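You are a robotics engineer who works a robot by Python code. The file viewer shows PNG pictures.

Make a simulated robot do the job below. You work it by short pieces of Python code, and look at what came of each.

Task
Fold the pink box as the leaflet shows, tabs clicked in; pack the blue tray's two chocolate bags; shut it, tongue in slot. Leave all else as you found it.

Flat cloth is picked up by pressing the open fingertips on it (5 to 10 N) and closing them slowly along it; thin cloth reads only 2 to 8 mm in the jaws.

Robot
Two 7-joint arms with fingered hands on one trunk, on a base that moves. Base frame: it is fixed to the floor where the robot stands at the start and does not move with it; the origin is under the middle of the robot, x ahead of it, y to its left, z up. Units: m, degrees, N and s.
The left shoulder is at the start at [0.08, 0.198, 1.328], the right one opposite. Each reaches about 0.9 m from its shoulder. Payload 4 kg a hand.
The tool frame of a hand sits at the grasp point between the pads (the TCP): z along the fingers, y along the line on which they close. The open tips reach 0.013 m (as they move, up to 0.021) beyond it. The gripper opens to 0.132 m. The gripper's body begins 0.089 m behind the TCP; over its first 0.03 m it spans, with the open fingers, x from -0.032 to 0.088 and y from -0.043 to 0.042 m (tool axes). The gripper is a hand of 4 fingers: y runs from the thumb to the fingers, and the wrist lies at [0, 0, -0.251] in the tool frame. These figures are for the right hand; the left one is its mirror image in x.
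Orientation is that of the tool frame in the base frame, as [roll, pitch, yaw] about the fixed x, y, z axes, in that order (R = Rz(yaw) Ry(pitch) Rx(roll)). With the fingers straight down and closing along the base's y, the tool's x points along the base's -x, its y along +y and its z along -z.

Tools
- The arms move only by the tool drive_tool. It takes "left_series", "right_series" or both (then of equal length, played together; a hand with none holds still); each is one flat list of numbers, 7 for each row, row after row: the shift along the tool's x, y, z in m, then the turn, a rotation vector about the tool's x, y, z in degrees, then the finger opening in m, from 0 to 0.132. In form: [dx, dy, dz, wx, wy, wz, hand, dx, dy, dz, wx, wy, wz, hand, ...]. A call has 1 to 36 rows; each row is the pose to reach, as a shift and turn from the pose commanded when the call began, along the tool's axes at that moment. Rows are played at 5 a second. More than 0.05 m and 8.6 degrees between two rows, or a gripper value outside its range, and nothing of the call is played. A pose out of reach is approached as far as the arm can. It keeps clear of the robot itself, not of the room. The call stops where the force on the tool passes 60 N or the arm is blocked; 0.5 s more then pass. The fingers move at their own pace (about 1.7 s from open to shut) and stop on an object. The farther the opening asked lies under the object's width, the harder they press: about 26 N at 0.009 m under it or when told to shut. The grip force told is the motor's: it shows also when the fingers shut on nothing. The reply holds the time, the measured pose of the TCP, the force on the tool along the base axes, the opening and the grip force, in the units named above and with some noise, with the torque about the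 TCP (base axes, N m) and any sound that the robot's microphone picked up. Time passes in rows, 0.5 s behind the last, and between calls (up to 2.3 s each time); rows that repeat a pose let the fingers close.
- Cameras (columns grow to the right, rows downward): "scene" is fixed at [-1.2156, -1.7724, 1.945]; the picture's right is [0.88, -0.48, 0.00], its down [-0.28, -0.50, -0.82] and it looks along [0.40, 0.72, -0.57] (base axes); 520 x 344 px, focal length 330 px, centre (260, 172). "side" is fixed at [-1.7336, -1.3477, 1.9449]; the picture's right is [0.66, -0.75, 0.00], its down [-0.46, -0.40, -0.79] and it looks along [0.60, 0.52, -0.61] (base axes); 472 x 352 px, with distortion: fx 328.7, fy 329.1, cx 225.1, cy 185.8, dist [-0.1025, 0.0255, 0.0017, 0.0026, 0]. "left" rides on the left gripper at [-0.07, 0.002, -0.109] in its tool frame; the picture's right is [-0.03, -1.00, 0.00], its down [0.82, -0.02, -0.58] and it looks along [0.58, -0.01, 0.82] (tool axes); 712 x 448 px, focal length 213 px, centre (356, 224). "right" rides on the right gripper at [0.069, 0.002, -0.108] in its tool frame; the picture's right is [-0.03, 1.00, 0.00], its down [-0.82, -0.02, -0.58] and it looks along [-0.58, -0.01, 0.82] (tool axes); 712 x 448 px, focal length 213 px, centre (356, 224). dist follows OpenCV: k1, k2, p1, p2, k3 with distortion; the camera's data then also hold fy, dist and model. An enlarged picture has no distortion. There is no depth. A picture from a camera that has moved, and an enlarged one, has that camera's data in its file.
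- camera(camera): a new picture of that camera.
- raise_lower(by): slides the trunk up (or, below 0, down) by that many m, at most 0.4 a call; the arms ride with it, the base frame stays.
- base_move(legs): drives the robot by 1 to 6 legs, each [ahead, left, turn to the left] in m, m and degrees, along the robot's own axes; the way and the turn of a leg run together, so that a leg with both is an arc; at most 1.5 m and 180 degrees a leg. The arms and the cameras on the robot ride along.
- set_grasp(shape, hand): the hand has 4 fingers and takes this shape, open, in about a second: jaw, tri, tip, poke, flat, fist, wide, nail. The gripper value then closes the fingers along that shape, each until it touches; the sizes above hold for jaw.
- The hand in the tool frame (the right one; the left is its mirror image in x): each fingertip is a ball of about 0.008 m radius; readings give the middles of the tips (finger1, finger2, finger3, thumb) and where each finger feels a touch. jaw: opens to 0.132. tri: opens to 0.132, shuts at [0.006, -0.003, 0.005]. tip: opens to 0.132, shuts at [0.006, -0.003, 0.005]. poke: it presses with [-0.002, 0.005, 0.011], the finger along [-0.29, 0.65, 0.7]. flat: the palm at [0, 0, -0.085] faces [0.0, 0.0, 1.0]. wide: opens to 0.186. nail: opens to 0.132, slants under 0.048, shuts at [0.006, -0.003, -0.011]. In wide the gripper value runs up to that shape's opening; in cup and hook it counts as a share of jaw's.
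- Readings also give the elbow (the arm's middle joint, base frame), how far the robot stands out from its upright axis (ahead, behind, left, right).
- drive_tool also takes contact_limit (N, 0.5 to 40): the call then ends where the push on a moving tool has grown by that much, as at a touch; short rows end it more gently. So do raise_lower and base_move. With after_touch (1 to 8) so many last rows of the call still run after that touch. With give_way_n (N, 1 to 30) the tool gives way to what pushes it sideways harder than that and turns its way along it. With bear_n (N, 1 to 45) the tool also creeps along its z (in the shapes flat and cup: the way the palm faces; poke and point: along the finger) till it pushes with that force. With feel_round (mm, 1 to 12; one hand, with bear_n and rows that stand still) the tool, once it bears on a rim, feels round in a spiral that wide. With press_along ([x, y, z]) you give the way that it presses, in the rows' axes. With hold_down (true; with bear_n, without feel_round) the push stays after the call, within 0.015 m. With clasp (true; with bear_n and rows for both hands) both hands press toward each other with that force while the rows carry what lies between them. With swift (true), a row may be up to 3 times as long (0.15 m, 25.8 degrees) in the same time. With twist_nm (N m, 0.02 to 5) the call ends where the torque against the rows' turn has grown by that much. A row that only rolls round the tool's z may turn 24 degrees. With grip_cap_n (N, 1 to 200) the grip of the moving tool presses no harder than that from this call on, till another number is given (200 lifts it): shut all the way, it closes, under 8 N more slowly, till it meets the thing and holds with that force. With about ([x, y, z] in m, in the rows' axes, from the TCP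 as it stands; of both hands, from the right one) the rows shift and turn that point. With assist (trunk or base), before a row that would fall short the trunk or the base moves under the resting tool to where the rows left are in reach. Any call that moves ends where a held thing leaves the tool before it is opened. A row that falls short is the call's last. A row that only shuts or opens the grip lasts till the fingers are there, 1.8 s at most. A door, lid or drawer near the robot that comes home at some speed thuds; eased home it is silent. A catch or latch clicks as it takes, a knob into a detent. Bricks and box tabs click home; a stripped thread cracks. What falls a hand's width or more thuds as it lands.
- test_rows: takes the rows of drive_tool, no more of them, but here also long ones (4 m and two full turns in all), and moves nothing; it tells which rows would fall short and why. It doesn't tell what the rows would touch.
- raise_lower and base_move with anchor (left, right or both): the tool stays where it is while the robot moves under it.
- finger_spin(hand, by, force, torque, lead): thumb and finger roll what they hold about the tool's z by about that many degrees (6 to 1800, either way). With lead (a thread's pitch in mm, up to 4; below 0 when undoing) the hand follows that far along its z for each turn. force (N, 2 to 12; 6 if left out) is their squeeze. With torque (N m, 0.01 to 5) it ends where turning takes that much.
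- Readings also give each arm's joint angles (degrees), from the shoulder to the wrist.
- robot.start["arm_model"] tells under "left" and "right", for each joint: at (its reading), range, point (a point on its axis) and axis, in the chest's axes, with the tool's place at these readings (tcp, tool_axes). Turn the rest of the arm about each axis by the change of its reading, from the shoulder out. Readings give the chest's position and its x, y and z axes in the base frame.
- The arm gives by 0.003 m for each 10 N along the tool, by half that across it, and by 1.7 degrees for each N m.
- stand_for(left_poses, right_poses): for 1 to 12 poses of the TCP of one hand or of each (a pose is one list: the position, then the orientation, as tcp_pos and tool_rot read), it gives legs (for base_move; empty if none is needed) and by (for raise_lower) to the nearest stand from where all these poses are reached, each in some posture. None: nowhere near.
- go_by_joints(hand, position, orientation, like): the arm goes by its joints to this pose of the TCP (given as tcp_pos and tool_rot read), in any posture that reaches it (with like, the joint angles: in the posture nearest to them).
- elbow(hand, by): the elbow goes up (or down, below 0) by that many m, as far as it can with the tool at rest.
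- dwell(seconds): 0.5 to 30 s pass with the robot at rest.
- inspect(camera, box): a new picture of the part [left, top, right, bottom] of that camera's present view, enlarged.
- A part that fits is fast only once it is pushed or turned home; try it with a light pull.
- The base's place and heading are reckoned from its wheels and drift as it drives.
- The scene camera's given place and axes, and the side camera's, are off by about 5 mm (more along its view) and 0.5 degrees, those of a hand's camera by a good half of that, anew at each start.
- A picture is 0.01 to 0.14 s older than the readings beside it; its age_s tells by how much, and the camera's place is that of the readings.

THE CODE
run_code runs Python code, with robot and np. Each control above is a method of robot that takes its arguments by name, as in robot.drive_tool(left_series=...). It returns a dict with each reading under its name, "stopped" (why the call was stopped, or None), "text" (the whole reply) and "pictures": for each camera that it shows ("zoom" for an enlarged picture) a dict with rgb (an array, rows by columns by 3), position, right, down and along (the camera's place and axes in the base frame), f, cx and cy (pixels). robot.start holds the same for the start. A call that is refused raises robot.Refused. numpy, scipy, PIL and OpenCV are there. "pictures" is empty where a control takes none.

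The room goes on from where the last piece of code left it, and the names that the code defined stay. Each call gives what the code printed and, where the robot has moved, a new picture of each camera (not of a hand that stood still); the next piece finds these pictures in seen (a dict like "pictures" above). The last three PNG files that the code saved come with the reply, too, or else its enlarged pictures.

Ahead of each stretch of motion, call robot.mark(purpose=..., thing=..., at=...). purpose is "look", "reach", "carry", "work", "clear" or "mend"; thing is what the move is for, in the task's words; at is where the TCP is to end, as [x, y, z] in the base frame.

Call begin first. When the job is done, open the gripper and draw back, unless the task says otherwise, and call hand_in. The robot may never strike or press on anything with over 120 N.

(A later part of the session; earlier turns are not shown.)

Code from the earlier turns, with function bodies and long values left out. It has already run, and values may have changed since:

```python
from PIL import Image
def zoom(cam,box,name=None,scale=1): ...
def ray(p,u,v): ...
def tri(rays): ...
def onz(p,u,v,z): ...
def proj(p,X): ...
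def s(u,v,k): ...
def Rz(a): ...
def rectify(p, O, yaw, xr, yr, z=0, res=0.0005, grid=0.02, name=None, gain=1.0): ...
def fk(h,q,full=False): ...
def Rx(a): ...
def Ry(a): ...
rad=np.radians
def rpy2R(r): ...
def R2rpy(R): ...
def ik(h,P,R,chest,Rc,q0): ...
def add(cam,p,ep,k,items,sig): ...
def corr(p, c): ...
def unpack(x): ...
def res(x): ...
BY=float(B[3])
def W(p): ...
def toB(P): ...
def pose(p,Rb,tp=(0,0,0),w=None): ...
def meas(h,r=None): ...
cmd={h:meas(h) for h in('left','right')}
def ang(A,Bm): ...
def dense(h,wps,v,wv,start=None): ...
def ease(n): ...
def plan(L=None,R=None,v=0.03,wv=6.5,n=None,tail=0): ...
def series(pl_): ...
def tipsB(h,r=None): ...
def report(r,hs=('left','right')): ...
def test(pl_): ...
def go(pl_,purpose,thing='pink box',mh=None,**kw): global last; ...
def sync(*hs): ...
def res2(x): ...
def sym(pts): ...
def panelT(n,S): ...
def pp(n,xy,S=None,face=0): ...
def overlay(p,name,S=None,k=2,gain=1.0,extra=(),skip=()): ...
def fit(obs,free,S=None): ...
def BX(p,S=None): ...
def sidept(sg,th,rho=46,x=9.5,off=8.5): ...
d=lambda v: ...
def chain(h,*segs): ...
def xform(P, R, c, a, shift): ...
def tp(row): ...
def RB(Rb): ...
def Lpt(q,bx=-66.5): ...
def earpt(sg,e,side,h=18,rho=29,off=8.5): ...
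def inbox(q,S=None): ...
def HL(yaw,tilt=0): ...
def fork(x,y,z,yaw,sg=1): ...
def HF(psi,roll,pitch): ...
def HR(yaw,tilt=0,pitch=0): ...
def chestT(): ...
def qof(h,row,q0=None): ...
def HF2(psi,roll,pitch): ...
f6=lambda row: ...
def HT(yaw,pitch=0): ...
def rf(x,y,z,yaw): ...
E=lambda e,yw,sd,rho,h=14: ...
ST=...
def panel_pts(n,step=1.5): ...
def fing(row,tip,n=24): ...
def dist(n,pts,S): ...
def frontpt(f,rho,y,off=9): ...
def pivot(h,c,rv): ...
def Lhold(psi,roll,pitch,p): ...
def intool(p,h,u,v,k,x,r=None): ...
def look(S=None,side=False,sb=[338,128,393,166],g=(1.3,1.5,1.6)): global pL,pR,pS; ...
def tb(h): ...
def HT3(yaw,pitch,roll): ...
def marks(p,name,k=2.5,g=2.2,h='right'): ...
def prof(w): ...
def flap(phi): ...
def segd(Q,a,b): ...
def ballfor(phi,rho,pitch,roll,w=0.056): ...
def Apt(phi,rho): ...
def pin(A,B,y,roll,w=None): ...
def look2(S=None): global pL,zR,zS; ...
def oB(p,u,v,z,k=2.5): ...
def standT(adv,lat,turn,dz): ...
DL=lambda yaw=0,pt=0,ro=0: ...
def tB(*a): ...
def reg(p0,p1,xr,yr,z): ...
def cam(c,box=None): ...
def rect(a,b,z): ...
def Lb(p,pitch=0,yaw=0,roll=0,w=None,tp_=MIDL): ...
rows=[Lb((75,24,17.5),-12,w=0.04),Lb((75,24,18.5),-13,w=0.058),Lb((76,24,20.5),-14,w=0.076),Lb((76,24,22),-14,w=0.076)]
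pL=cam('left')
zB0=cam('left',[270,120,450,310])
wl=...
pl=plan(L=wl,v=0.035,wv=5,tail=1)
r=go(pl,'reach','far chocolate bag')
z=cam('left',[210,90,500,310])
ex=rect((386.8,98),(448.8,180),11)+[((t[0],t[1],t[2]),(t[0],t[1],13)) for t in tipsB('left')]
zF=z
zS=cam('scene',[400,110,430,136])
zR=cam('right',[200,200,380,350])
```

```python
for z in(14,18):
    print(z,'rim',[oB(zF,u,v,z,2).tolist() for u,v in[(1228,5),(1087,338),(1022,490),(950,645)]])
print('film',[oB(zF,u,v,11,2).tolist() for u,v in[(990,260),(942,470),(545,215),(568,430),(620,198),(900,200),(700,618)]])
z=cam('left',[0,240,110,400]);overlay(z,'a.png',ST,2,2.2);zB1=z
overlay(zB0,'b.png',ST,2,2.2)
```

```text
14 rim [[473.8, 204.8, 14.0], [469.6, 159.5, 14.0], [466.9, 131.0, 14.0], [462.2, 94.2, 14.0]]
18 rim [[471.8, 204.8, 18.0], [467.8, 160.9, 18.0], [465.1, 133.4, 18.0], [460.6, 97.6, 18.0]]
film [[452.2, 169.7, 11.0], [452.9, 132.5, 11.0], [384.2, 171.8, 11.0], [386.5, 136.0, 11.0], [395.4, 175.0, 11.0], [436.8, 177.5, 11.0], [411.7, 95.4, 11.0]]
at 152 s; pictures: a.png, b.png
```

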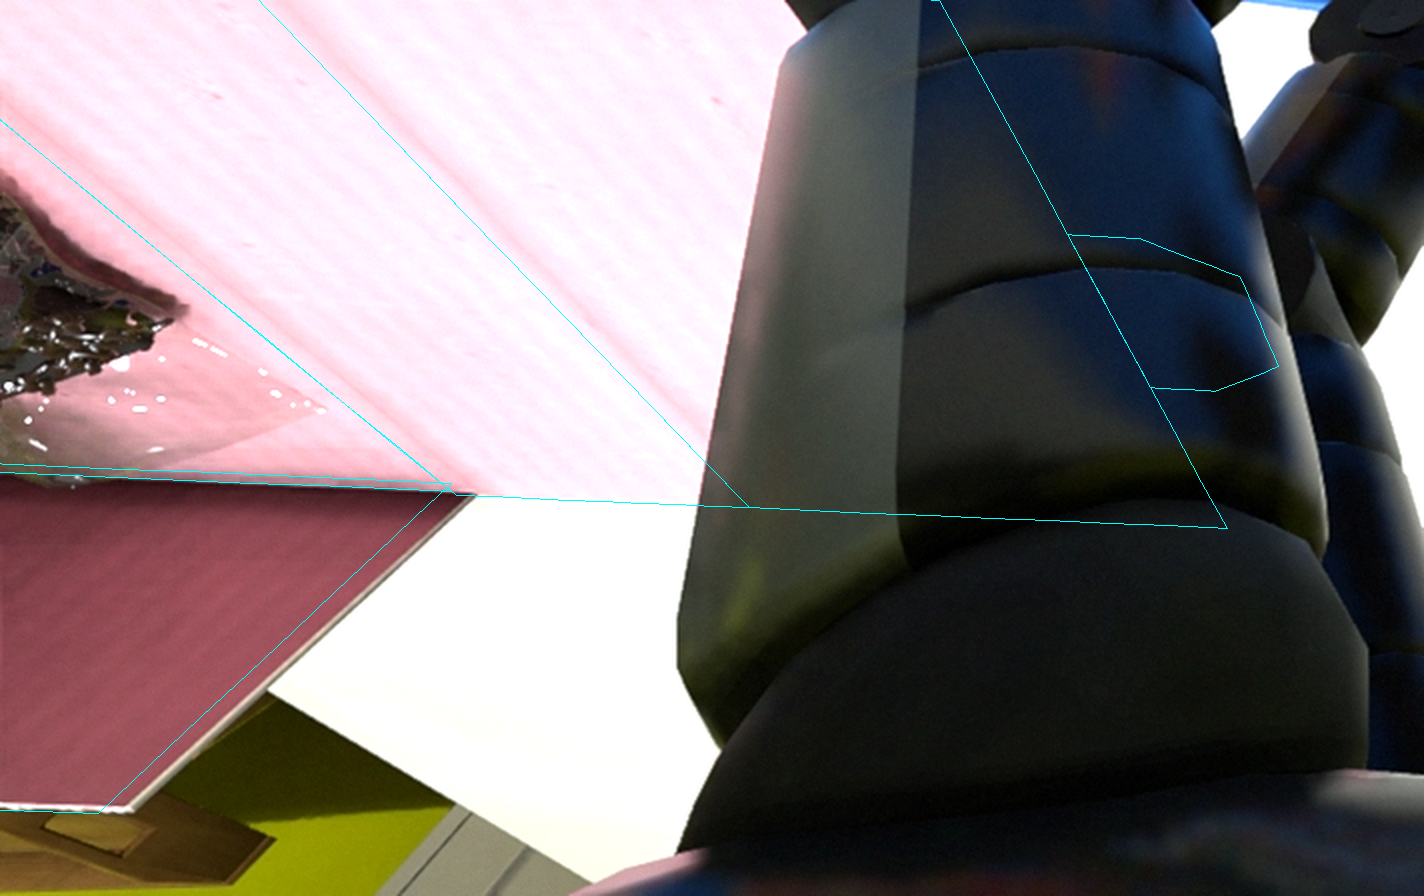

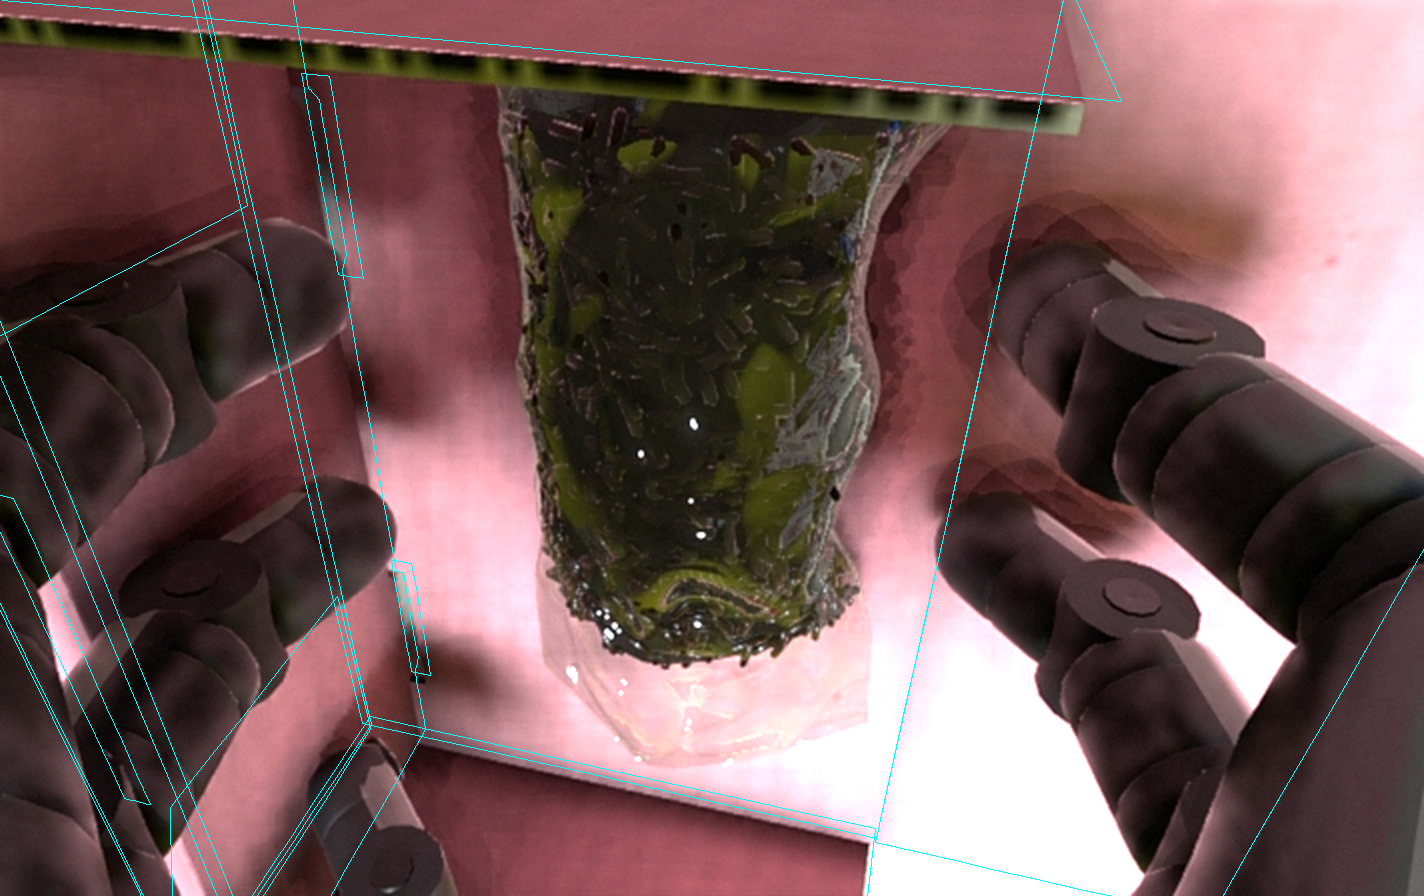

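```python
o,dd=ray(zR,*s(770,592,2));o=inbox(toB(o));dd=Rz(BY+rad(ST['yaw'])).T@dd
print([np.round(o+dd*(y-o[1])/dd[1],1).tolist() for y in(45,55,63)])
o,dd=ray(zB0,*s(690,665,2));o=inbox(toB(o));dd=Rz(BY+rad(ST['yaw'])).T@dd
print([np.round(o+dd*(y-o[1])/dd[1],1).tolist() for y in(-8,-16,-20)])
rows=[pose((x,137,z),DL(a),w=0.076) for x,z,a in[(408,35,3.5),(406.8,28,4.5),(405,23,4.5),(403,19.5,4.5),(401,17.2,4.5)]]
r=go({'left':rows},'reach','far chocolate bag',contact_limit=5);print(np.round(np.array(r['left_fingertips'])*1000,1))
z=cam('left',[210,90,500,310]);Image.fromarray(np.clip(z['rgb']*2.6,0,255).astype('u1')).resize((1424,896),Image.LANCZOS).save('a.png')
zS=cam('scene',[400,110,430,136]);marks(zS,'b.png',2.5,1.8,'left')
```

```text
[[67.4, 45.0, 34.6], [70.6, 55.0, 29.5], [73.2, 63.0, 25.3]]
[[80.2, -8.0, 31.5], [78.5, -16.0, 23.8], [77.7, -20.0, 19.9]]
stopped: None clock 154.0
   left_force: [1.9, -0.5, 3.9]
   left_wrist_torque: [-0.05, -0.18, 0.01]
   left_width: 0.0775
   left_finger_force: 0.2
   left_joint angles: [17.2, 26.5, 24.4, 40.1, 144.3, 110.1, -28.7]
   right_force: [-0.9, 0.3, 0.9]
   right_wrist_torque: [-0.02, 0.03, 0.02]
   right_width: 0.0204
   right_finger_force: 5.0
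   right_touch: [-, [-0.0192, 0.0091, 0.0042], [-0.0171, -0.0103, 0.0046], -]
   right_joint angles: [-45.1, -29.4, 29.7, 109.4, 138.1, 131.7, -19.6]
   left joints allow a turn about the tool's z of: [150.0, -200.0]
left tcpB [403.1 135.5  20.4] err [ 2.1 -1.5  3.2] 0.52 tipsB [[356.3, 149.0, 15.4], [359.6, 113.8, 14.9], [452.7, 121.7, 15.6], [449.0, 157.2, 16.3]]
right tcpB [-27.6 -70.4  35.4] err [ 0.2  0.  -0.4] 0.1 tipsB [[-37.4, -87.2, 30.2], [-41.8, -51.6, 33.9], [-11.2, -52.4, 34.4], [-13.7, -88.6, 30.2]]
[[-17.   45.7   4.6]
 [ 18.3  45.1   5.1]
 [ 17.6 -48.3   5.2]
 [-18.1 -47.4   4.5]]
at 154 s; pictures: scene, left, side, a.png, b.png
```

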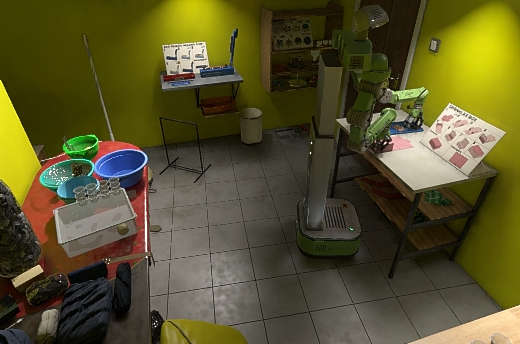

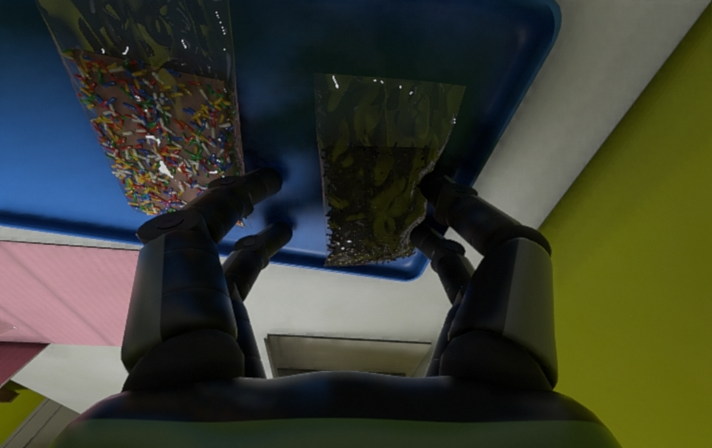

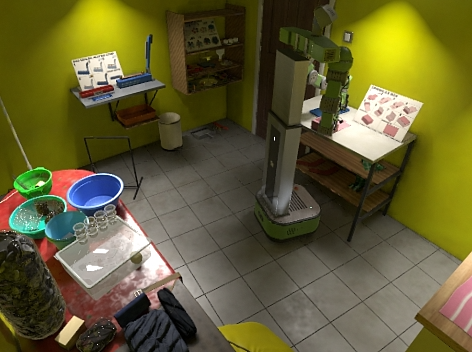

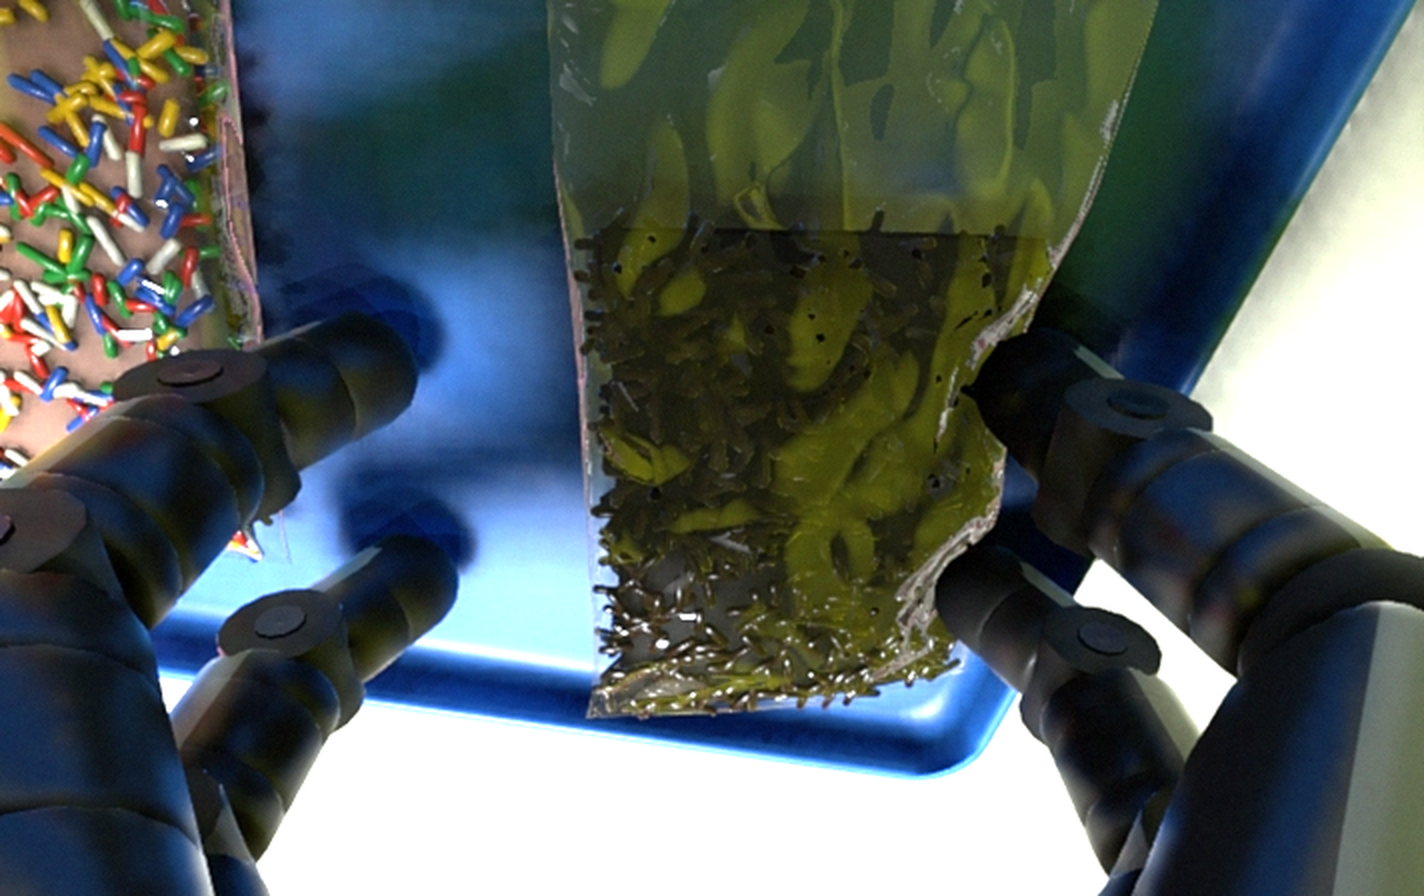

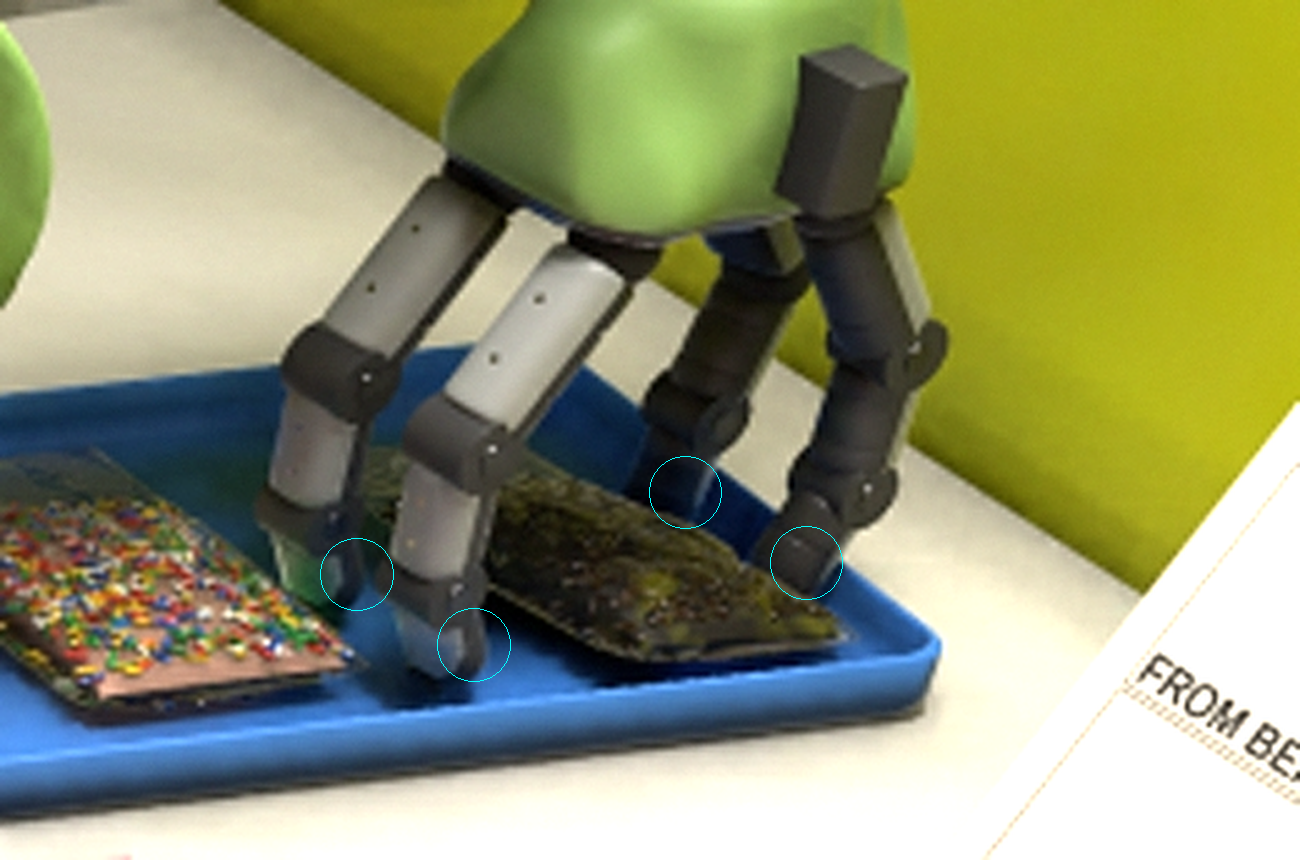

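```python
rows=[pose((x,136.5,z),DL(4.5,p_),w=w_) for x,z,p_,w_ in[(403,16.8,1,0.068),(406,16.3,2,0.058),(409.5,16.2,2.5,0.048),(412.5,16.2,2.5,0.038),(414,16.5,2,0.028),(414,17,1.5,0.028),(414,19,1,0.028)]]
rows+=[pose((x,y,z),DL(a),w=0.028) for x,y,z,a in[(413,136.5,27,4.5),(411,136,39,4.3),(408,134,52,4),(404,131,60,3.5),(403,130,62,3.5),(403,130,62,3.5)]]
r=go({'left':rows},'carry','far chocolate bag');print(np.round(np.array(r['left_fingertips'])*1000,1))
z=cam('left',[210,90,500,310]);Image.fromarray(np.clip(z['rgb']*2.4,0,255).astype('u1')).resize((1424,896),Image.LANCZOS).save('a.png')
zS=cam('scene',[400,106,430,136]);marks(zS,'b.png',2.5,1.8,'left')
```

```text
stopped: stopped in row 12 (left hand): the held thing left the tool; the commanded pose is now the measured one clock 156.7
   left_force: [0.9, -0.5, -0.1]
   left_wrist_torque: [0.02, 0.01, -0.01]
   left_width: 0.0281
   left_finger_force: 0.0
   left_joint angles: [17.1, 25.9, 29.0, 40.7, 140.9, 117.1, -32.5]
   right_force: [-1.0, 0.2, -0.4]
   right_wrist_torque: [0.01, -0.04, 0.06]
   right_width: 0.0204
   right_finger_force: 5.5
   right_touch: [-, [-0.0188, 0.0092, 0.0041], [-0.0174, -0.0103, 0.0038], -]
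   right_joint angles: [-45.1, -29.4, 29.7, 109.4, 138.1, 131.7, -19.7]
   left joints allow a turn about the tool's z of: [150.0, -210.0]
   stopped in row 12 (left hand): the held thing left the tool; the commanded pose is now the measured one
left tcpB [407.8 133.5  53.5] err [0. 0. 0.] 0.0 tipsB [[384.9, 149.4, 48.7], [386.9, 113.5, 48.4], [432.7, 116.2, 48.1], [429.1, 152.8, 48.0]]
right tcpB [-26.9 -69.4  36.1] err [0.9 1.  0.3] 0.14 tipsB [[-36.7, -86.2, 31.0], [-42.6, -50.9, 34.4], [-10.5, -51.4, 35.0], [-13.0, -87.6, 30.9]]
[[-17.5  21.8   4.6]
 [ 18.4  22.3   5.1]
 [ 18.9 -23.6   5.6]
 [-17.8 -22.5   5.5]]
at 157 s; pictures: scene, left, side, a.png, b.png
```

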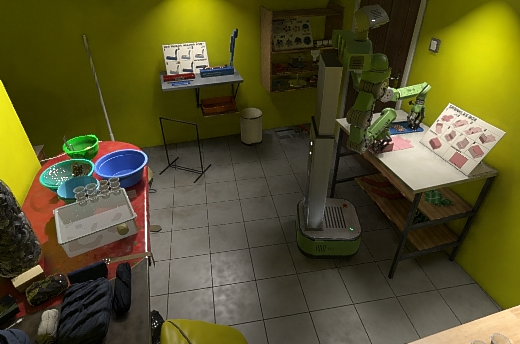

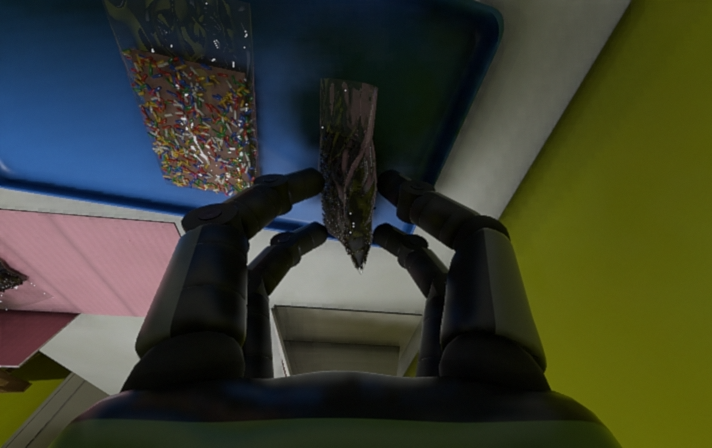

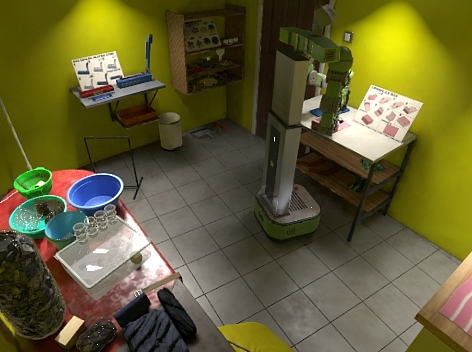

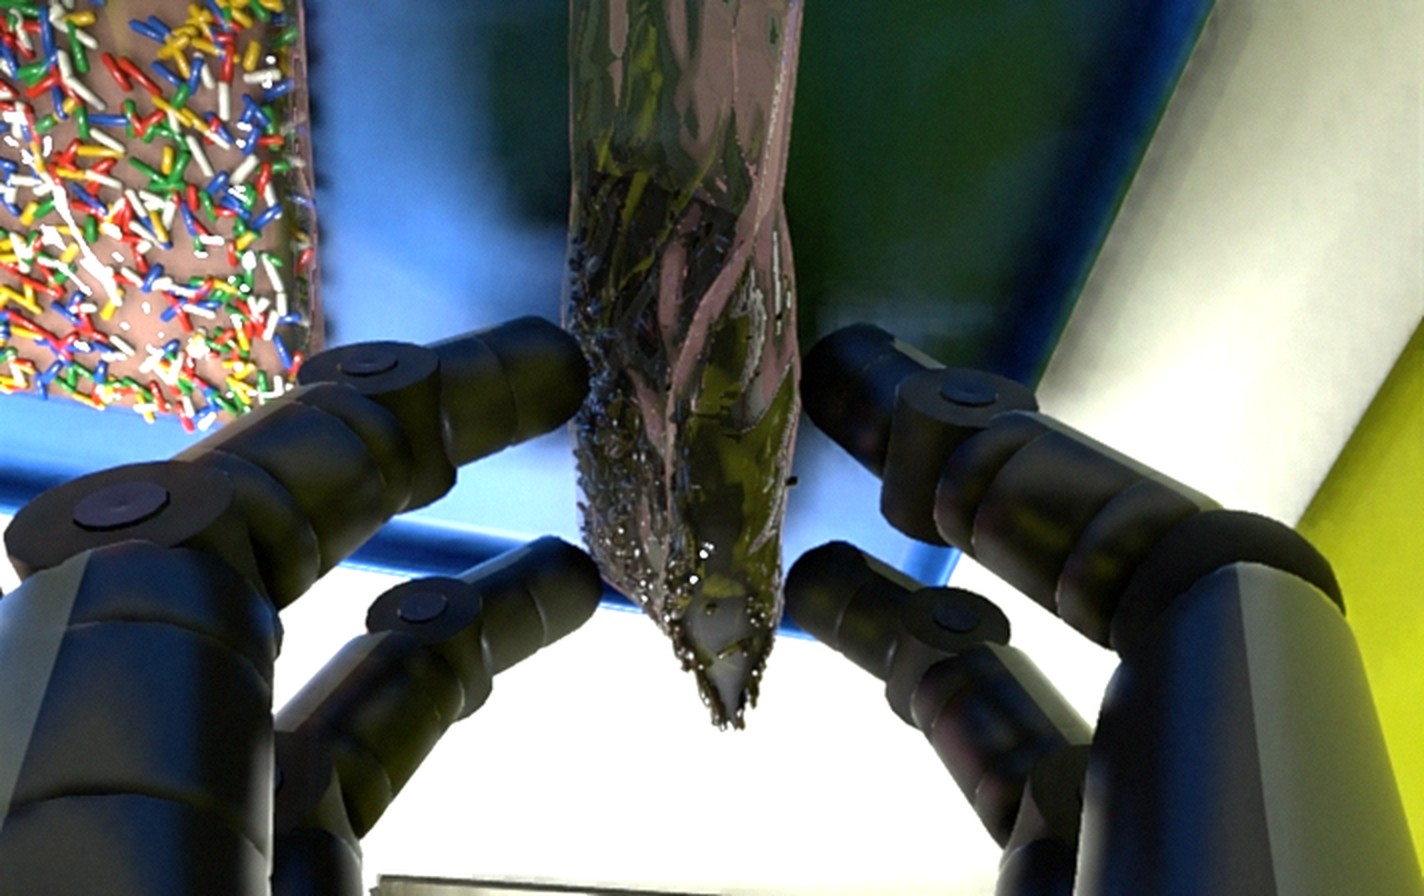

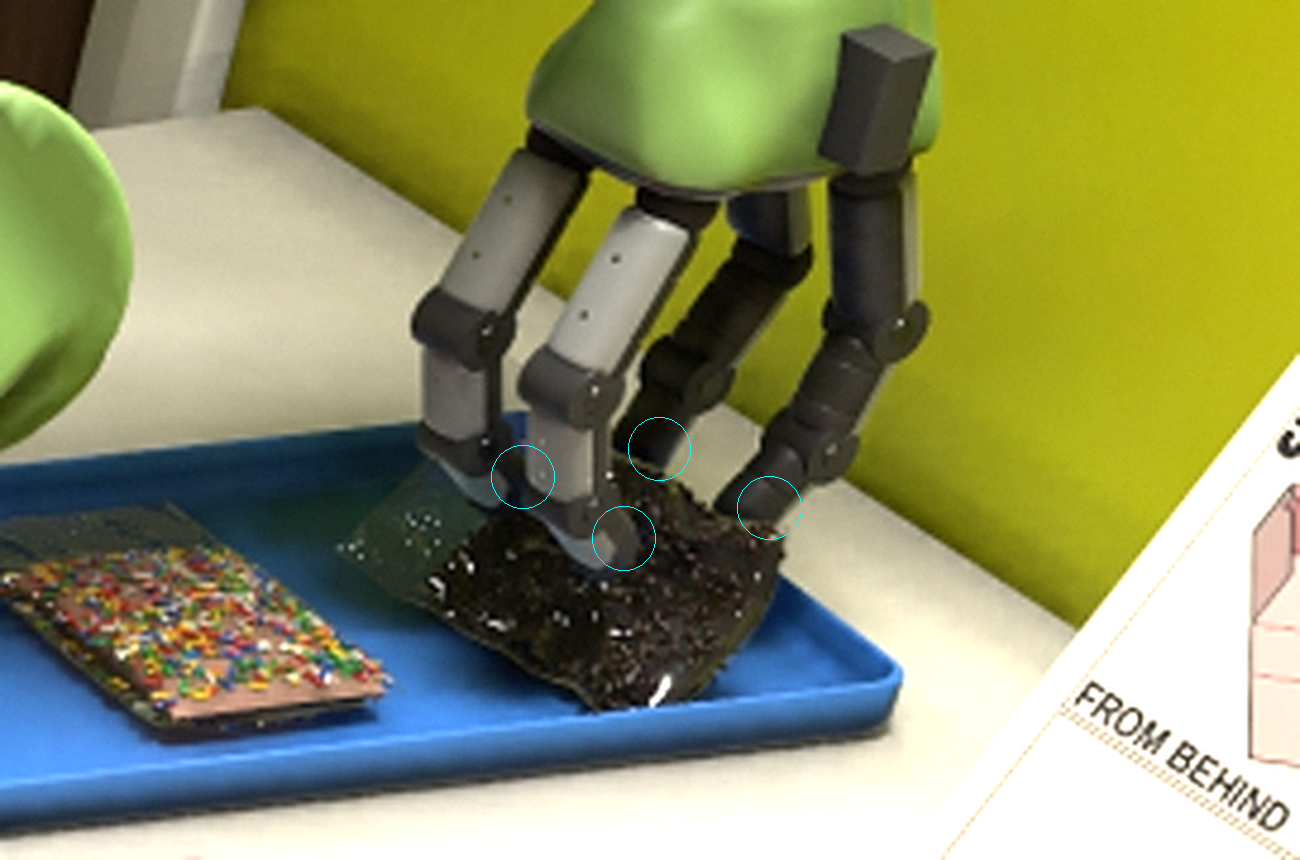

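```python
P,R=cmd['left']
rows=[(P+d((0,0,z)),R,w_) for z,w_ in[(-4,0.028),(-8,0.024),(-9,0.016),(-9,0.008),(-9,0.008)]]
r=go({'left':rows},'mend','far chocolate bag',grip_cap_n=6);print(np.round(np.array(r['left_fingertips'])*1000,1))
z=cam('left',[210,90,500,310]);Image.fromarray(np.clip(z['rgb']*2.4,0,255).astype('u1')).resize((1424,896),Image.LANCZOS).save('a.png')
zS=cam('scene',[400,106,430,136]);marks(zS,'b.png',2.5,1.8,'left')
```

```text
stopped: None clock 158.5
   left_force: [0.5, -1.1, -0.6]
   left_mean force: [-0.12, 0.27, -0.09]
   left_wrist_torque: [-0.02, 0.0, 0.01]
   left_width: 0.013
   left_finger_force: 5.9
   left_joint angles: [17.0, 26.3, 27.5, 40.4, 141.9, 115.2, -31.4]
   right_force: [-0.2, 0.1, -0.3]
   right_mean force: [0.06, 0.11, -0.11]
   right_wrist_torque: [0.0, 0.0, 0.01]
   right_width: 0.0204
   right_finger_force: 5.1
   right_touch: [-, [-0.0191, 0.0093, 0.003], [-0.0181, -0.0104, 0.0038], -]
   right_joint angles: [-45.2, -29.4, 29.7, 109.5, 138.1, 131.7, -19.6]
   left joints allow a turn about the tool's z of: [150.0, -200.0]
left tcpB [407.1 133.2  44.1] err [-0.8 -0.3 -0.4] 0.0 tipsB [[395.2, 150.2, 40.9], [396.4, 114.0, 40.0], [419.4, 115.5, 40.0], [416.3, 151.9, 40.2]]
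right tcpB [-27.1 -69.3  36.1] err [0.7 1.1 0.3] 0.14 tipsB [[-36.9, -86.2, 31.0], [-42.8, -50.8, 34.4], [-10.7, -51.4, 35.0], [-13.3, -87.6, 30.9]]
[[-17.8  10.7   3.1]
 [ 18.4  12.    4.1]
 [ 18.5 -11.    4.2]
 [-18.  -10.5   3.8]]
at 159 s; pictures: scene, left, side, a.png, b.png
```

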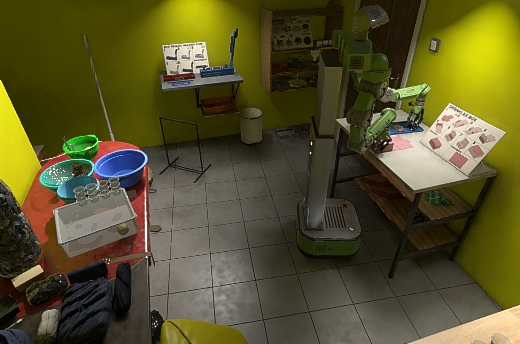

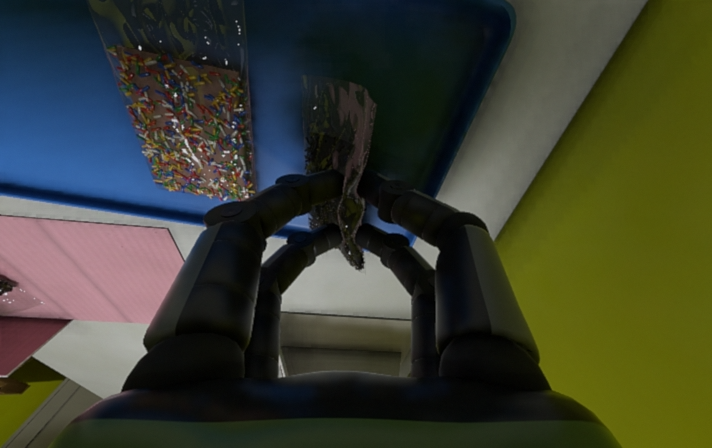

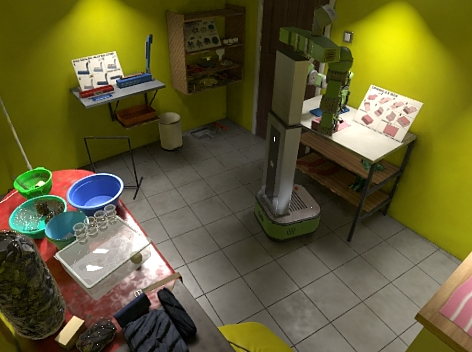

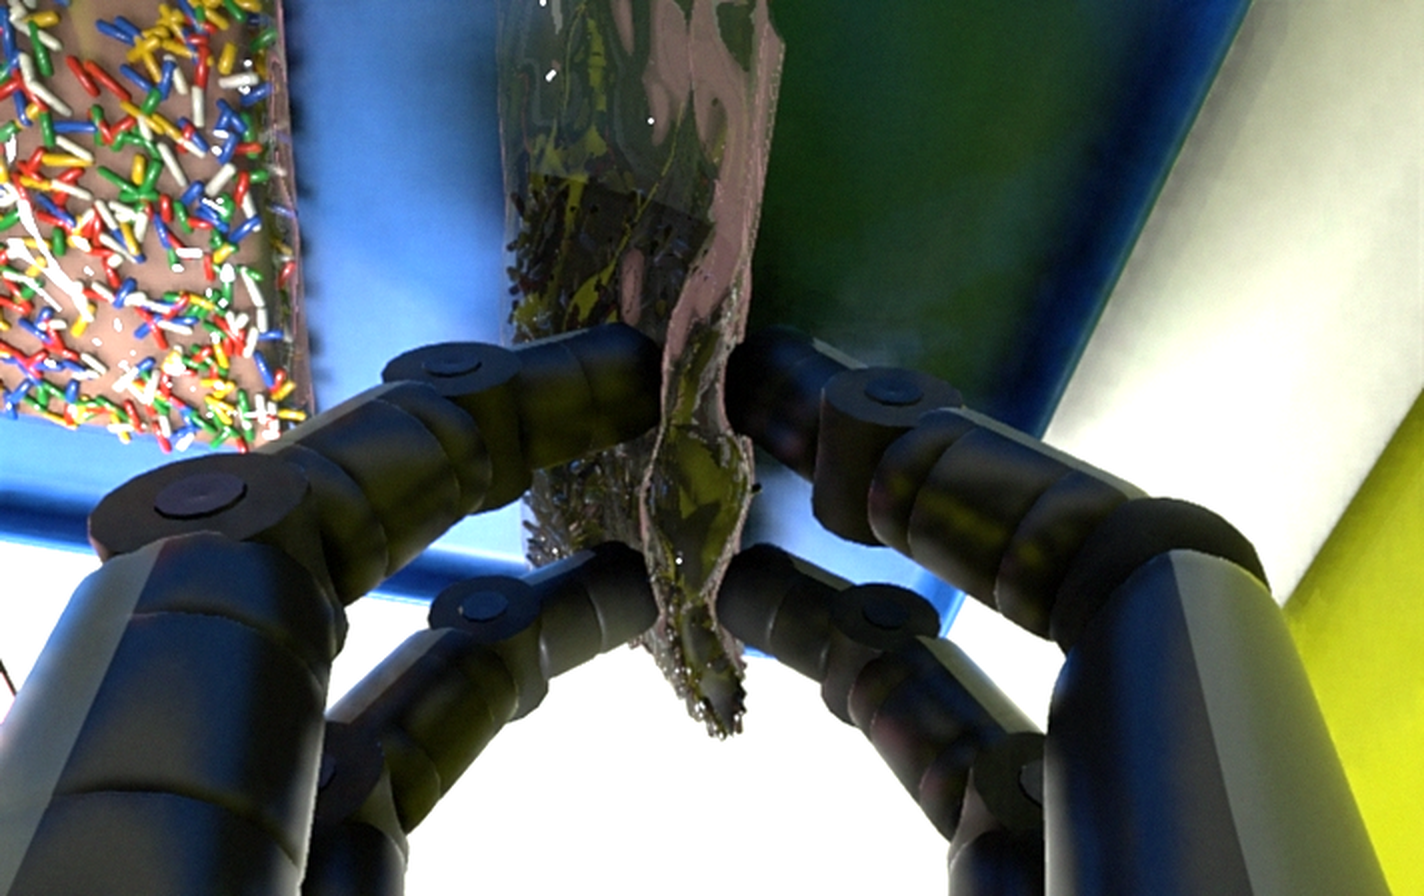

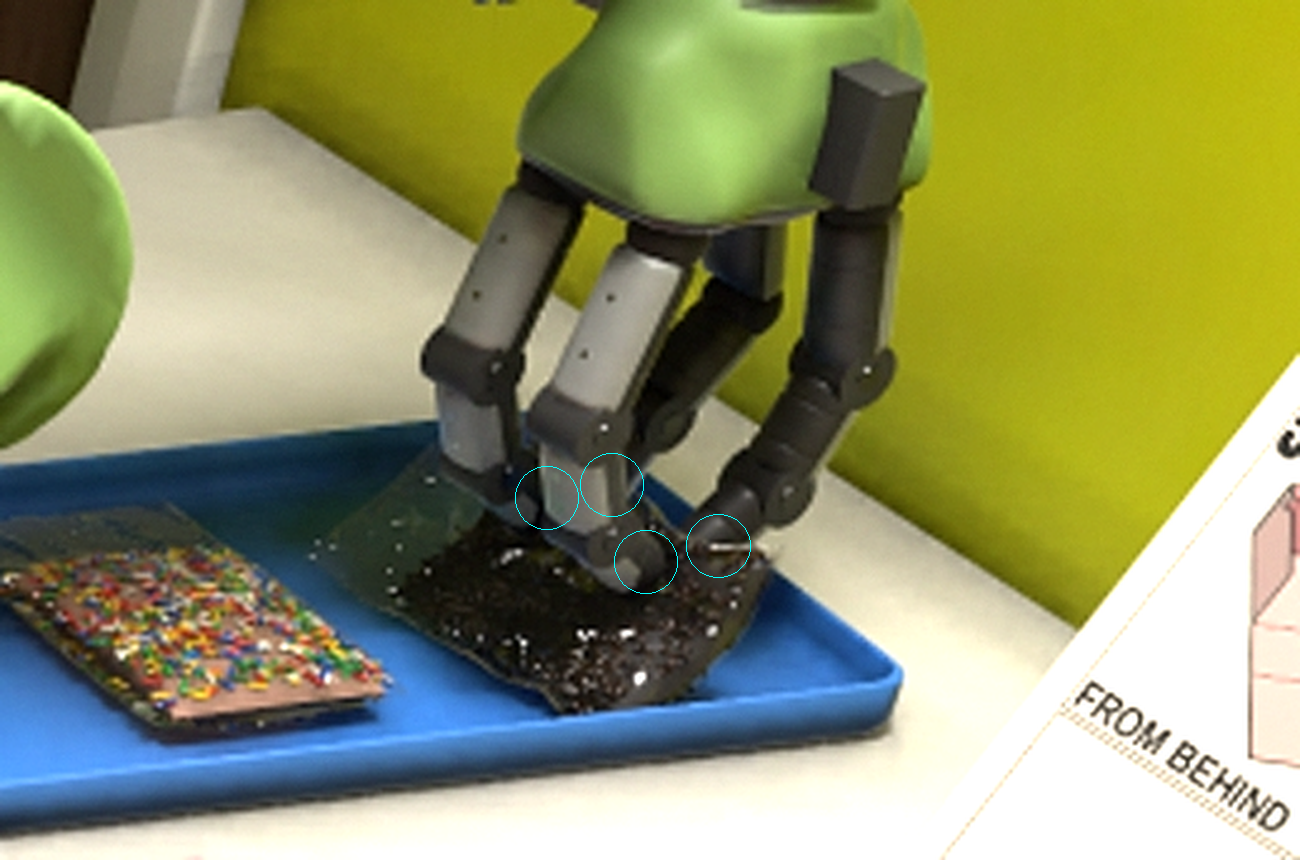

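```python
MIDL=(0,0,3.8)
def Lb(p,pitch=0,yaw=0,roll=0,w=None,tp_=None): return pose(BX(p),HF2(yaw,roll,pitch),MIDL if tp_ is None else tp_,w)
wl=[pose((405,133,72),DL(4.5)),pose((385,118,96),DL(4)),Lb((330,55,98),0,2),Lb((220,10,96),0),Lb((120,2,92),-2),Lb((60,2,88),-4)]
pl=plan(L=wl,v=0.033,wv=4,tail=1)
q=None
for row in pl['left']:
    q,e=qof('left',row,q);print(np.round(inbox(toB(row[0]))),np.round(q),round(e,1))
rt=robot.test_rows(**series(pl));print(rt['text'][:500])
```

```text
[439. 139.  59.] [ 17.  26.  29.  40. 140. 118. -33.] 0.0
[432. 135.  83.] [ 16.  23.  35.  42. 137. 124. -36.] 0.0
[412. 118.  97.] [ 14.  17.  42.  45. 133. 130. -38.] 0.0
[389.  99. 100.] [ 12.  10.  46.  49. 130. 134. -39.] 0.0
[364.  78. 101.] [  9.   4.  50.  53. 128. 137. -39.] 0.0
[338.  59. 102.] [  6.  -2.  54.  56. 126. 140. -39.] 0.0
[311.  45. 102.] [  4.  -8.  57.  60. 125. 142. -39.] 0.0
[282.  32. 101.] [  1. -14.  60.  65. 123. 144. -38.] 0.0
[253.  20. 101.] [ -2. -20.  62.  69. 122. 145. -36.] 0.0
[224.  11. 100.] [ -5. -25.  64.  74. 121. 147. -35.] 0.0
[194.   6.  99.] [ -8. -31.  65.  78. 120. 148. -33.] 0.0
[163.   3.  98.] [-11. -36.  65.  83. 119. 149. -31.] 0.0
[131.   2.  96.] [-14. -41.  65.  88. 119. 150. -29.] 0.0
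[100.   1.  95.] [-17. -46.  64.  93. 119. 151. -26.] 0.0
[74.  2. 93.] [-20. -49.  63.  98. 119. 151. -23.] 0.0
[60.  2. 92.] [-22. -50.  62. 100. 120. 151. -21.] 0.0
[60.  2. 92.] [-22. -50.  62. 100. 120. 151. -21.] 0.0
every row is in reach
left fingertips at the last pose, as now bent (base frame): [[0.39, -0.456, 0.889], [0.381, -0.491, 0.888], [0.401, -0.496, 0.885], [0.409, -0.461, 0.886]]
at 159 s; pictures: scene, side
```

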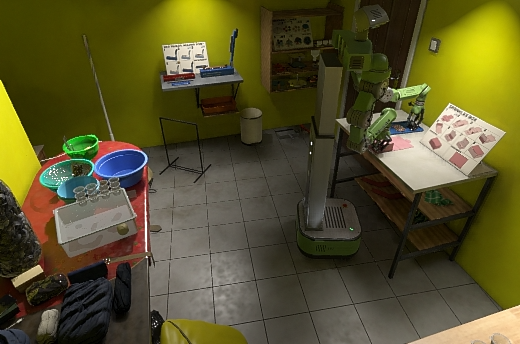

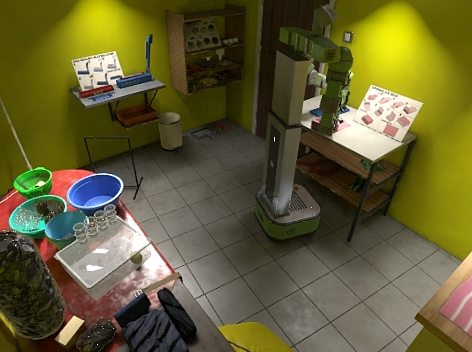

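```python
r=go(pl,'carry','far chocolate bag');tb('left')
z=cam('left',[200,90,500,340]);overlay(z,'a.png',ST,2,2.0);zB0=z
zR=cam('right',[200,200,400,380]);overlay(zR,'b.png',ST,2,1.8)
zS=cam('scene',[395,112,430,140]);Image.fromarray(np.clip(zS['rgb']*1.5,0,255).astype('u1')).resize((1040,688),Image.LANCZOS).save('c.png')
```

```text
stopped: None clock 163.1
   left_force: [-0.3, 0.1, -0.1]
   left_wrist_torque: [-0.01, -0.02, 0.03]
   left_width: 0.0071
   left_finger_force: 0.6
   left_joint angles: [-22.8, -49.5, 60.5, 100.3, 118.8, 152.2, -21.1]
   right_force: [-0.6, -0.5, 0.5]
   right_wrist_torque: [0.02, 0.0, -0.01]
   right_width: 0.017
   right_finger_force: 3.4
   right_touch: [-, [-0.0176, 0.0096, 0.0042], [-0.0178, -0.0092, 0.0038], -]
   right_joint angles: [-45.0, -29.3, 29.7, 109.3, 138.1, 131.8, -19.8]
   left joints allow a turn about the tool's z of: [160.0, -130.0]
left tcpB [24.6  1.1 89.4] err [-1.1 -2.4 -2.4] 0.45 tipsB [[11.3, 18.9, 85.3], [10.2, -16.4, 83.2], [35.3, -17.2, 82.4], [35.6, 17.9, 84.0]]
right tcpB [-28.3 -69.9  35.2] err [-0.5  0.5 -0.6] 0.0 tipsB [[-36.6, -87.3, 30.3], [-44.0, -51.4, 33.5], [-13.1, -51.9, 34.1], [-16.1, -87.6, 30.4]]
left tips box [[45.6, 17.1, 85.3], [45.2, -18.2, 83.2], [70.3, -18.5, 82.4], [69.9, 16.6, 84.0]] tool [[-17.5, 13.3, 5.1], [17.8, 13.6, 7.0], [18.1, -11.5, 6.1], [-17.0, -11.0, 4.8]]
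at 164 s; pictures: scene, right, left, side, a.png, b.png, c.png
```

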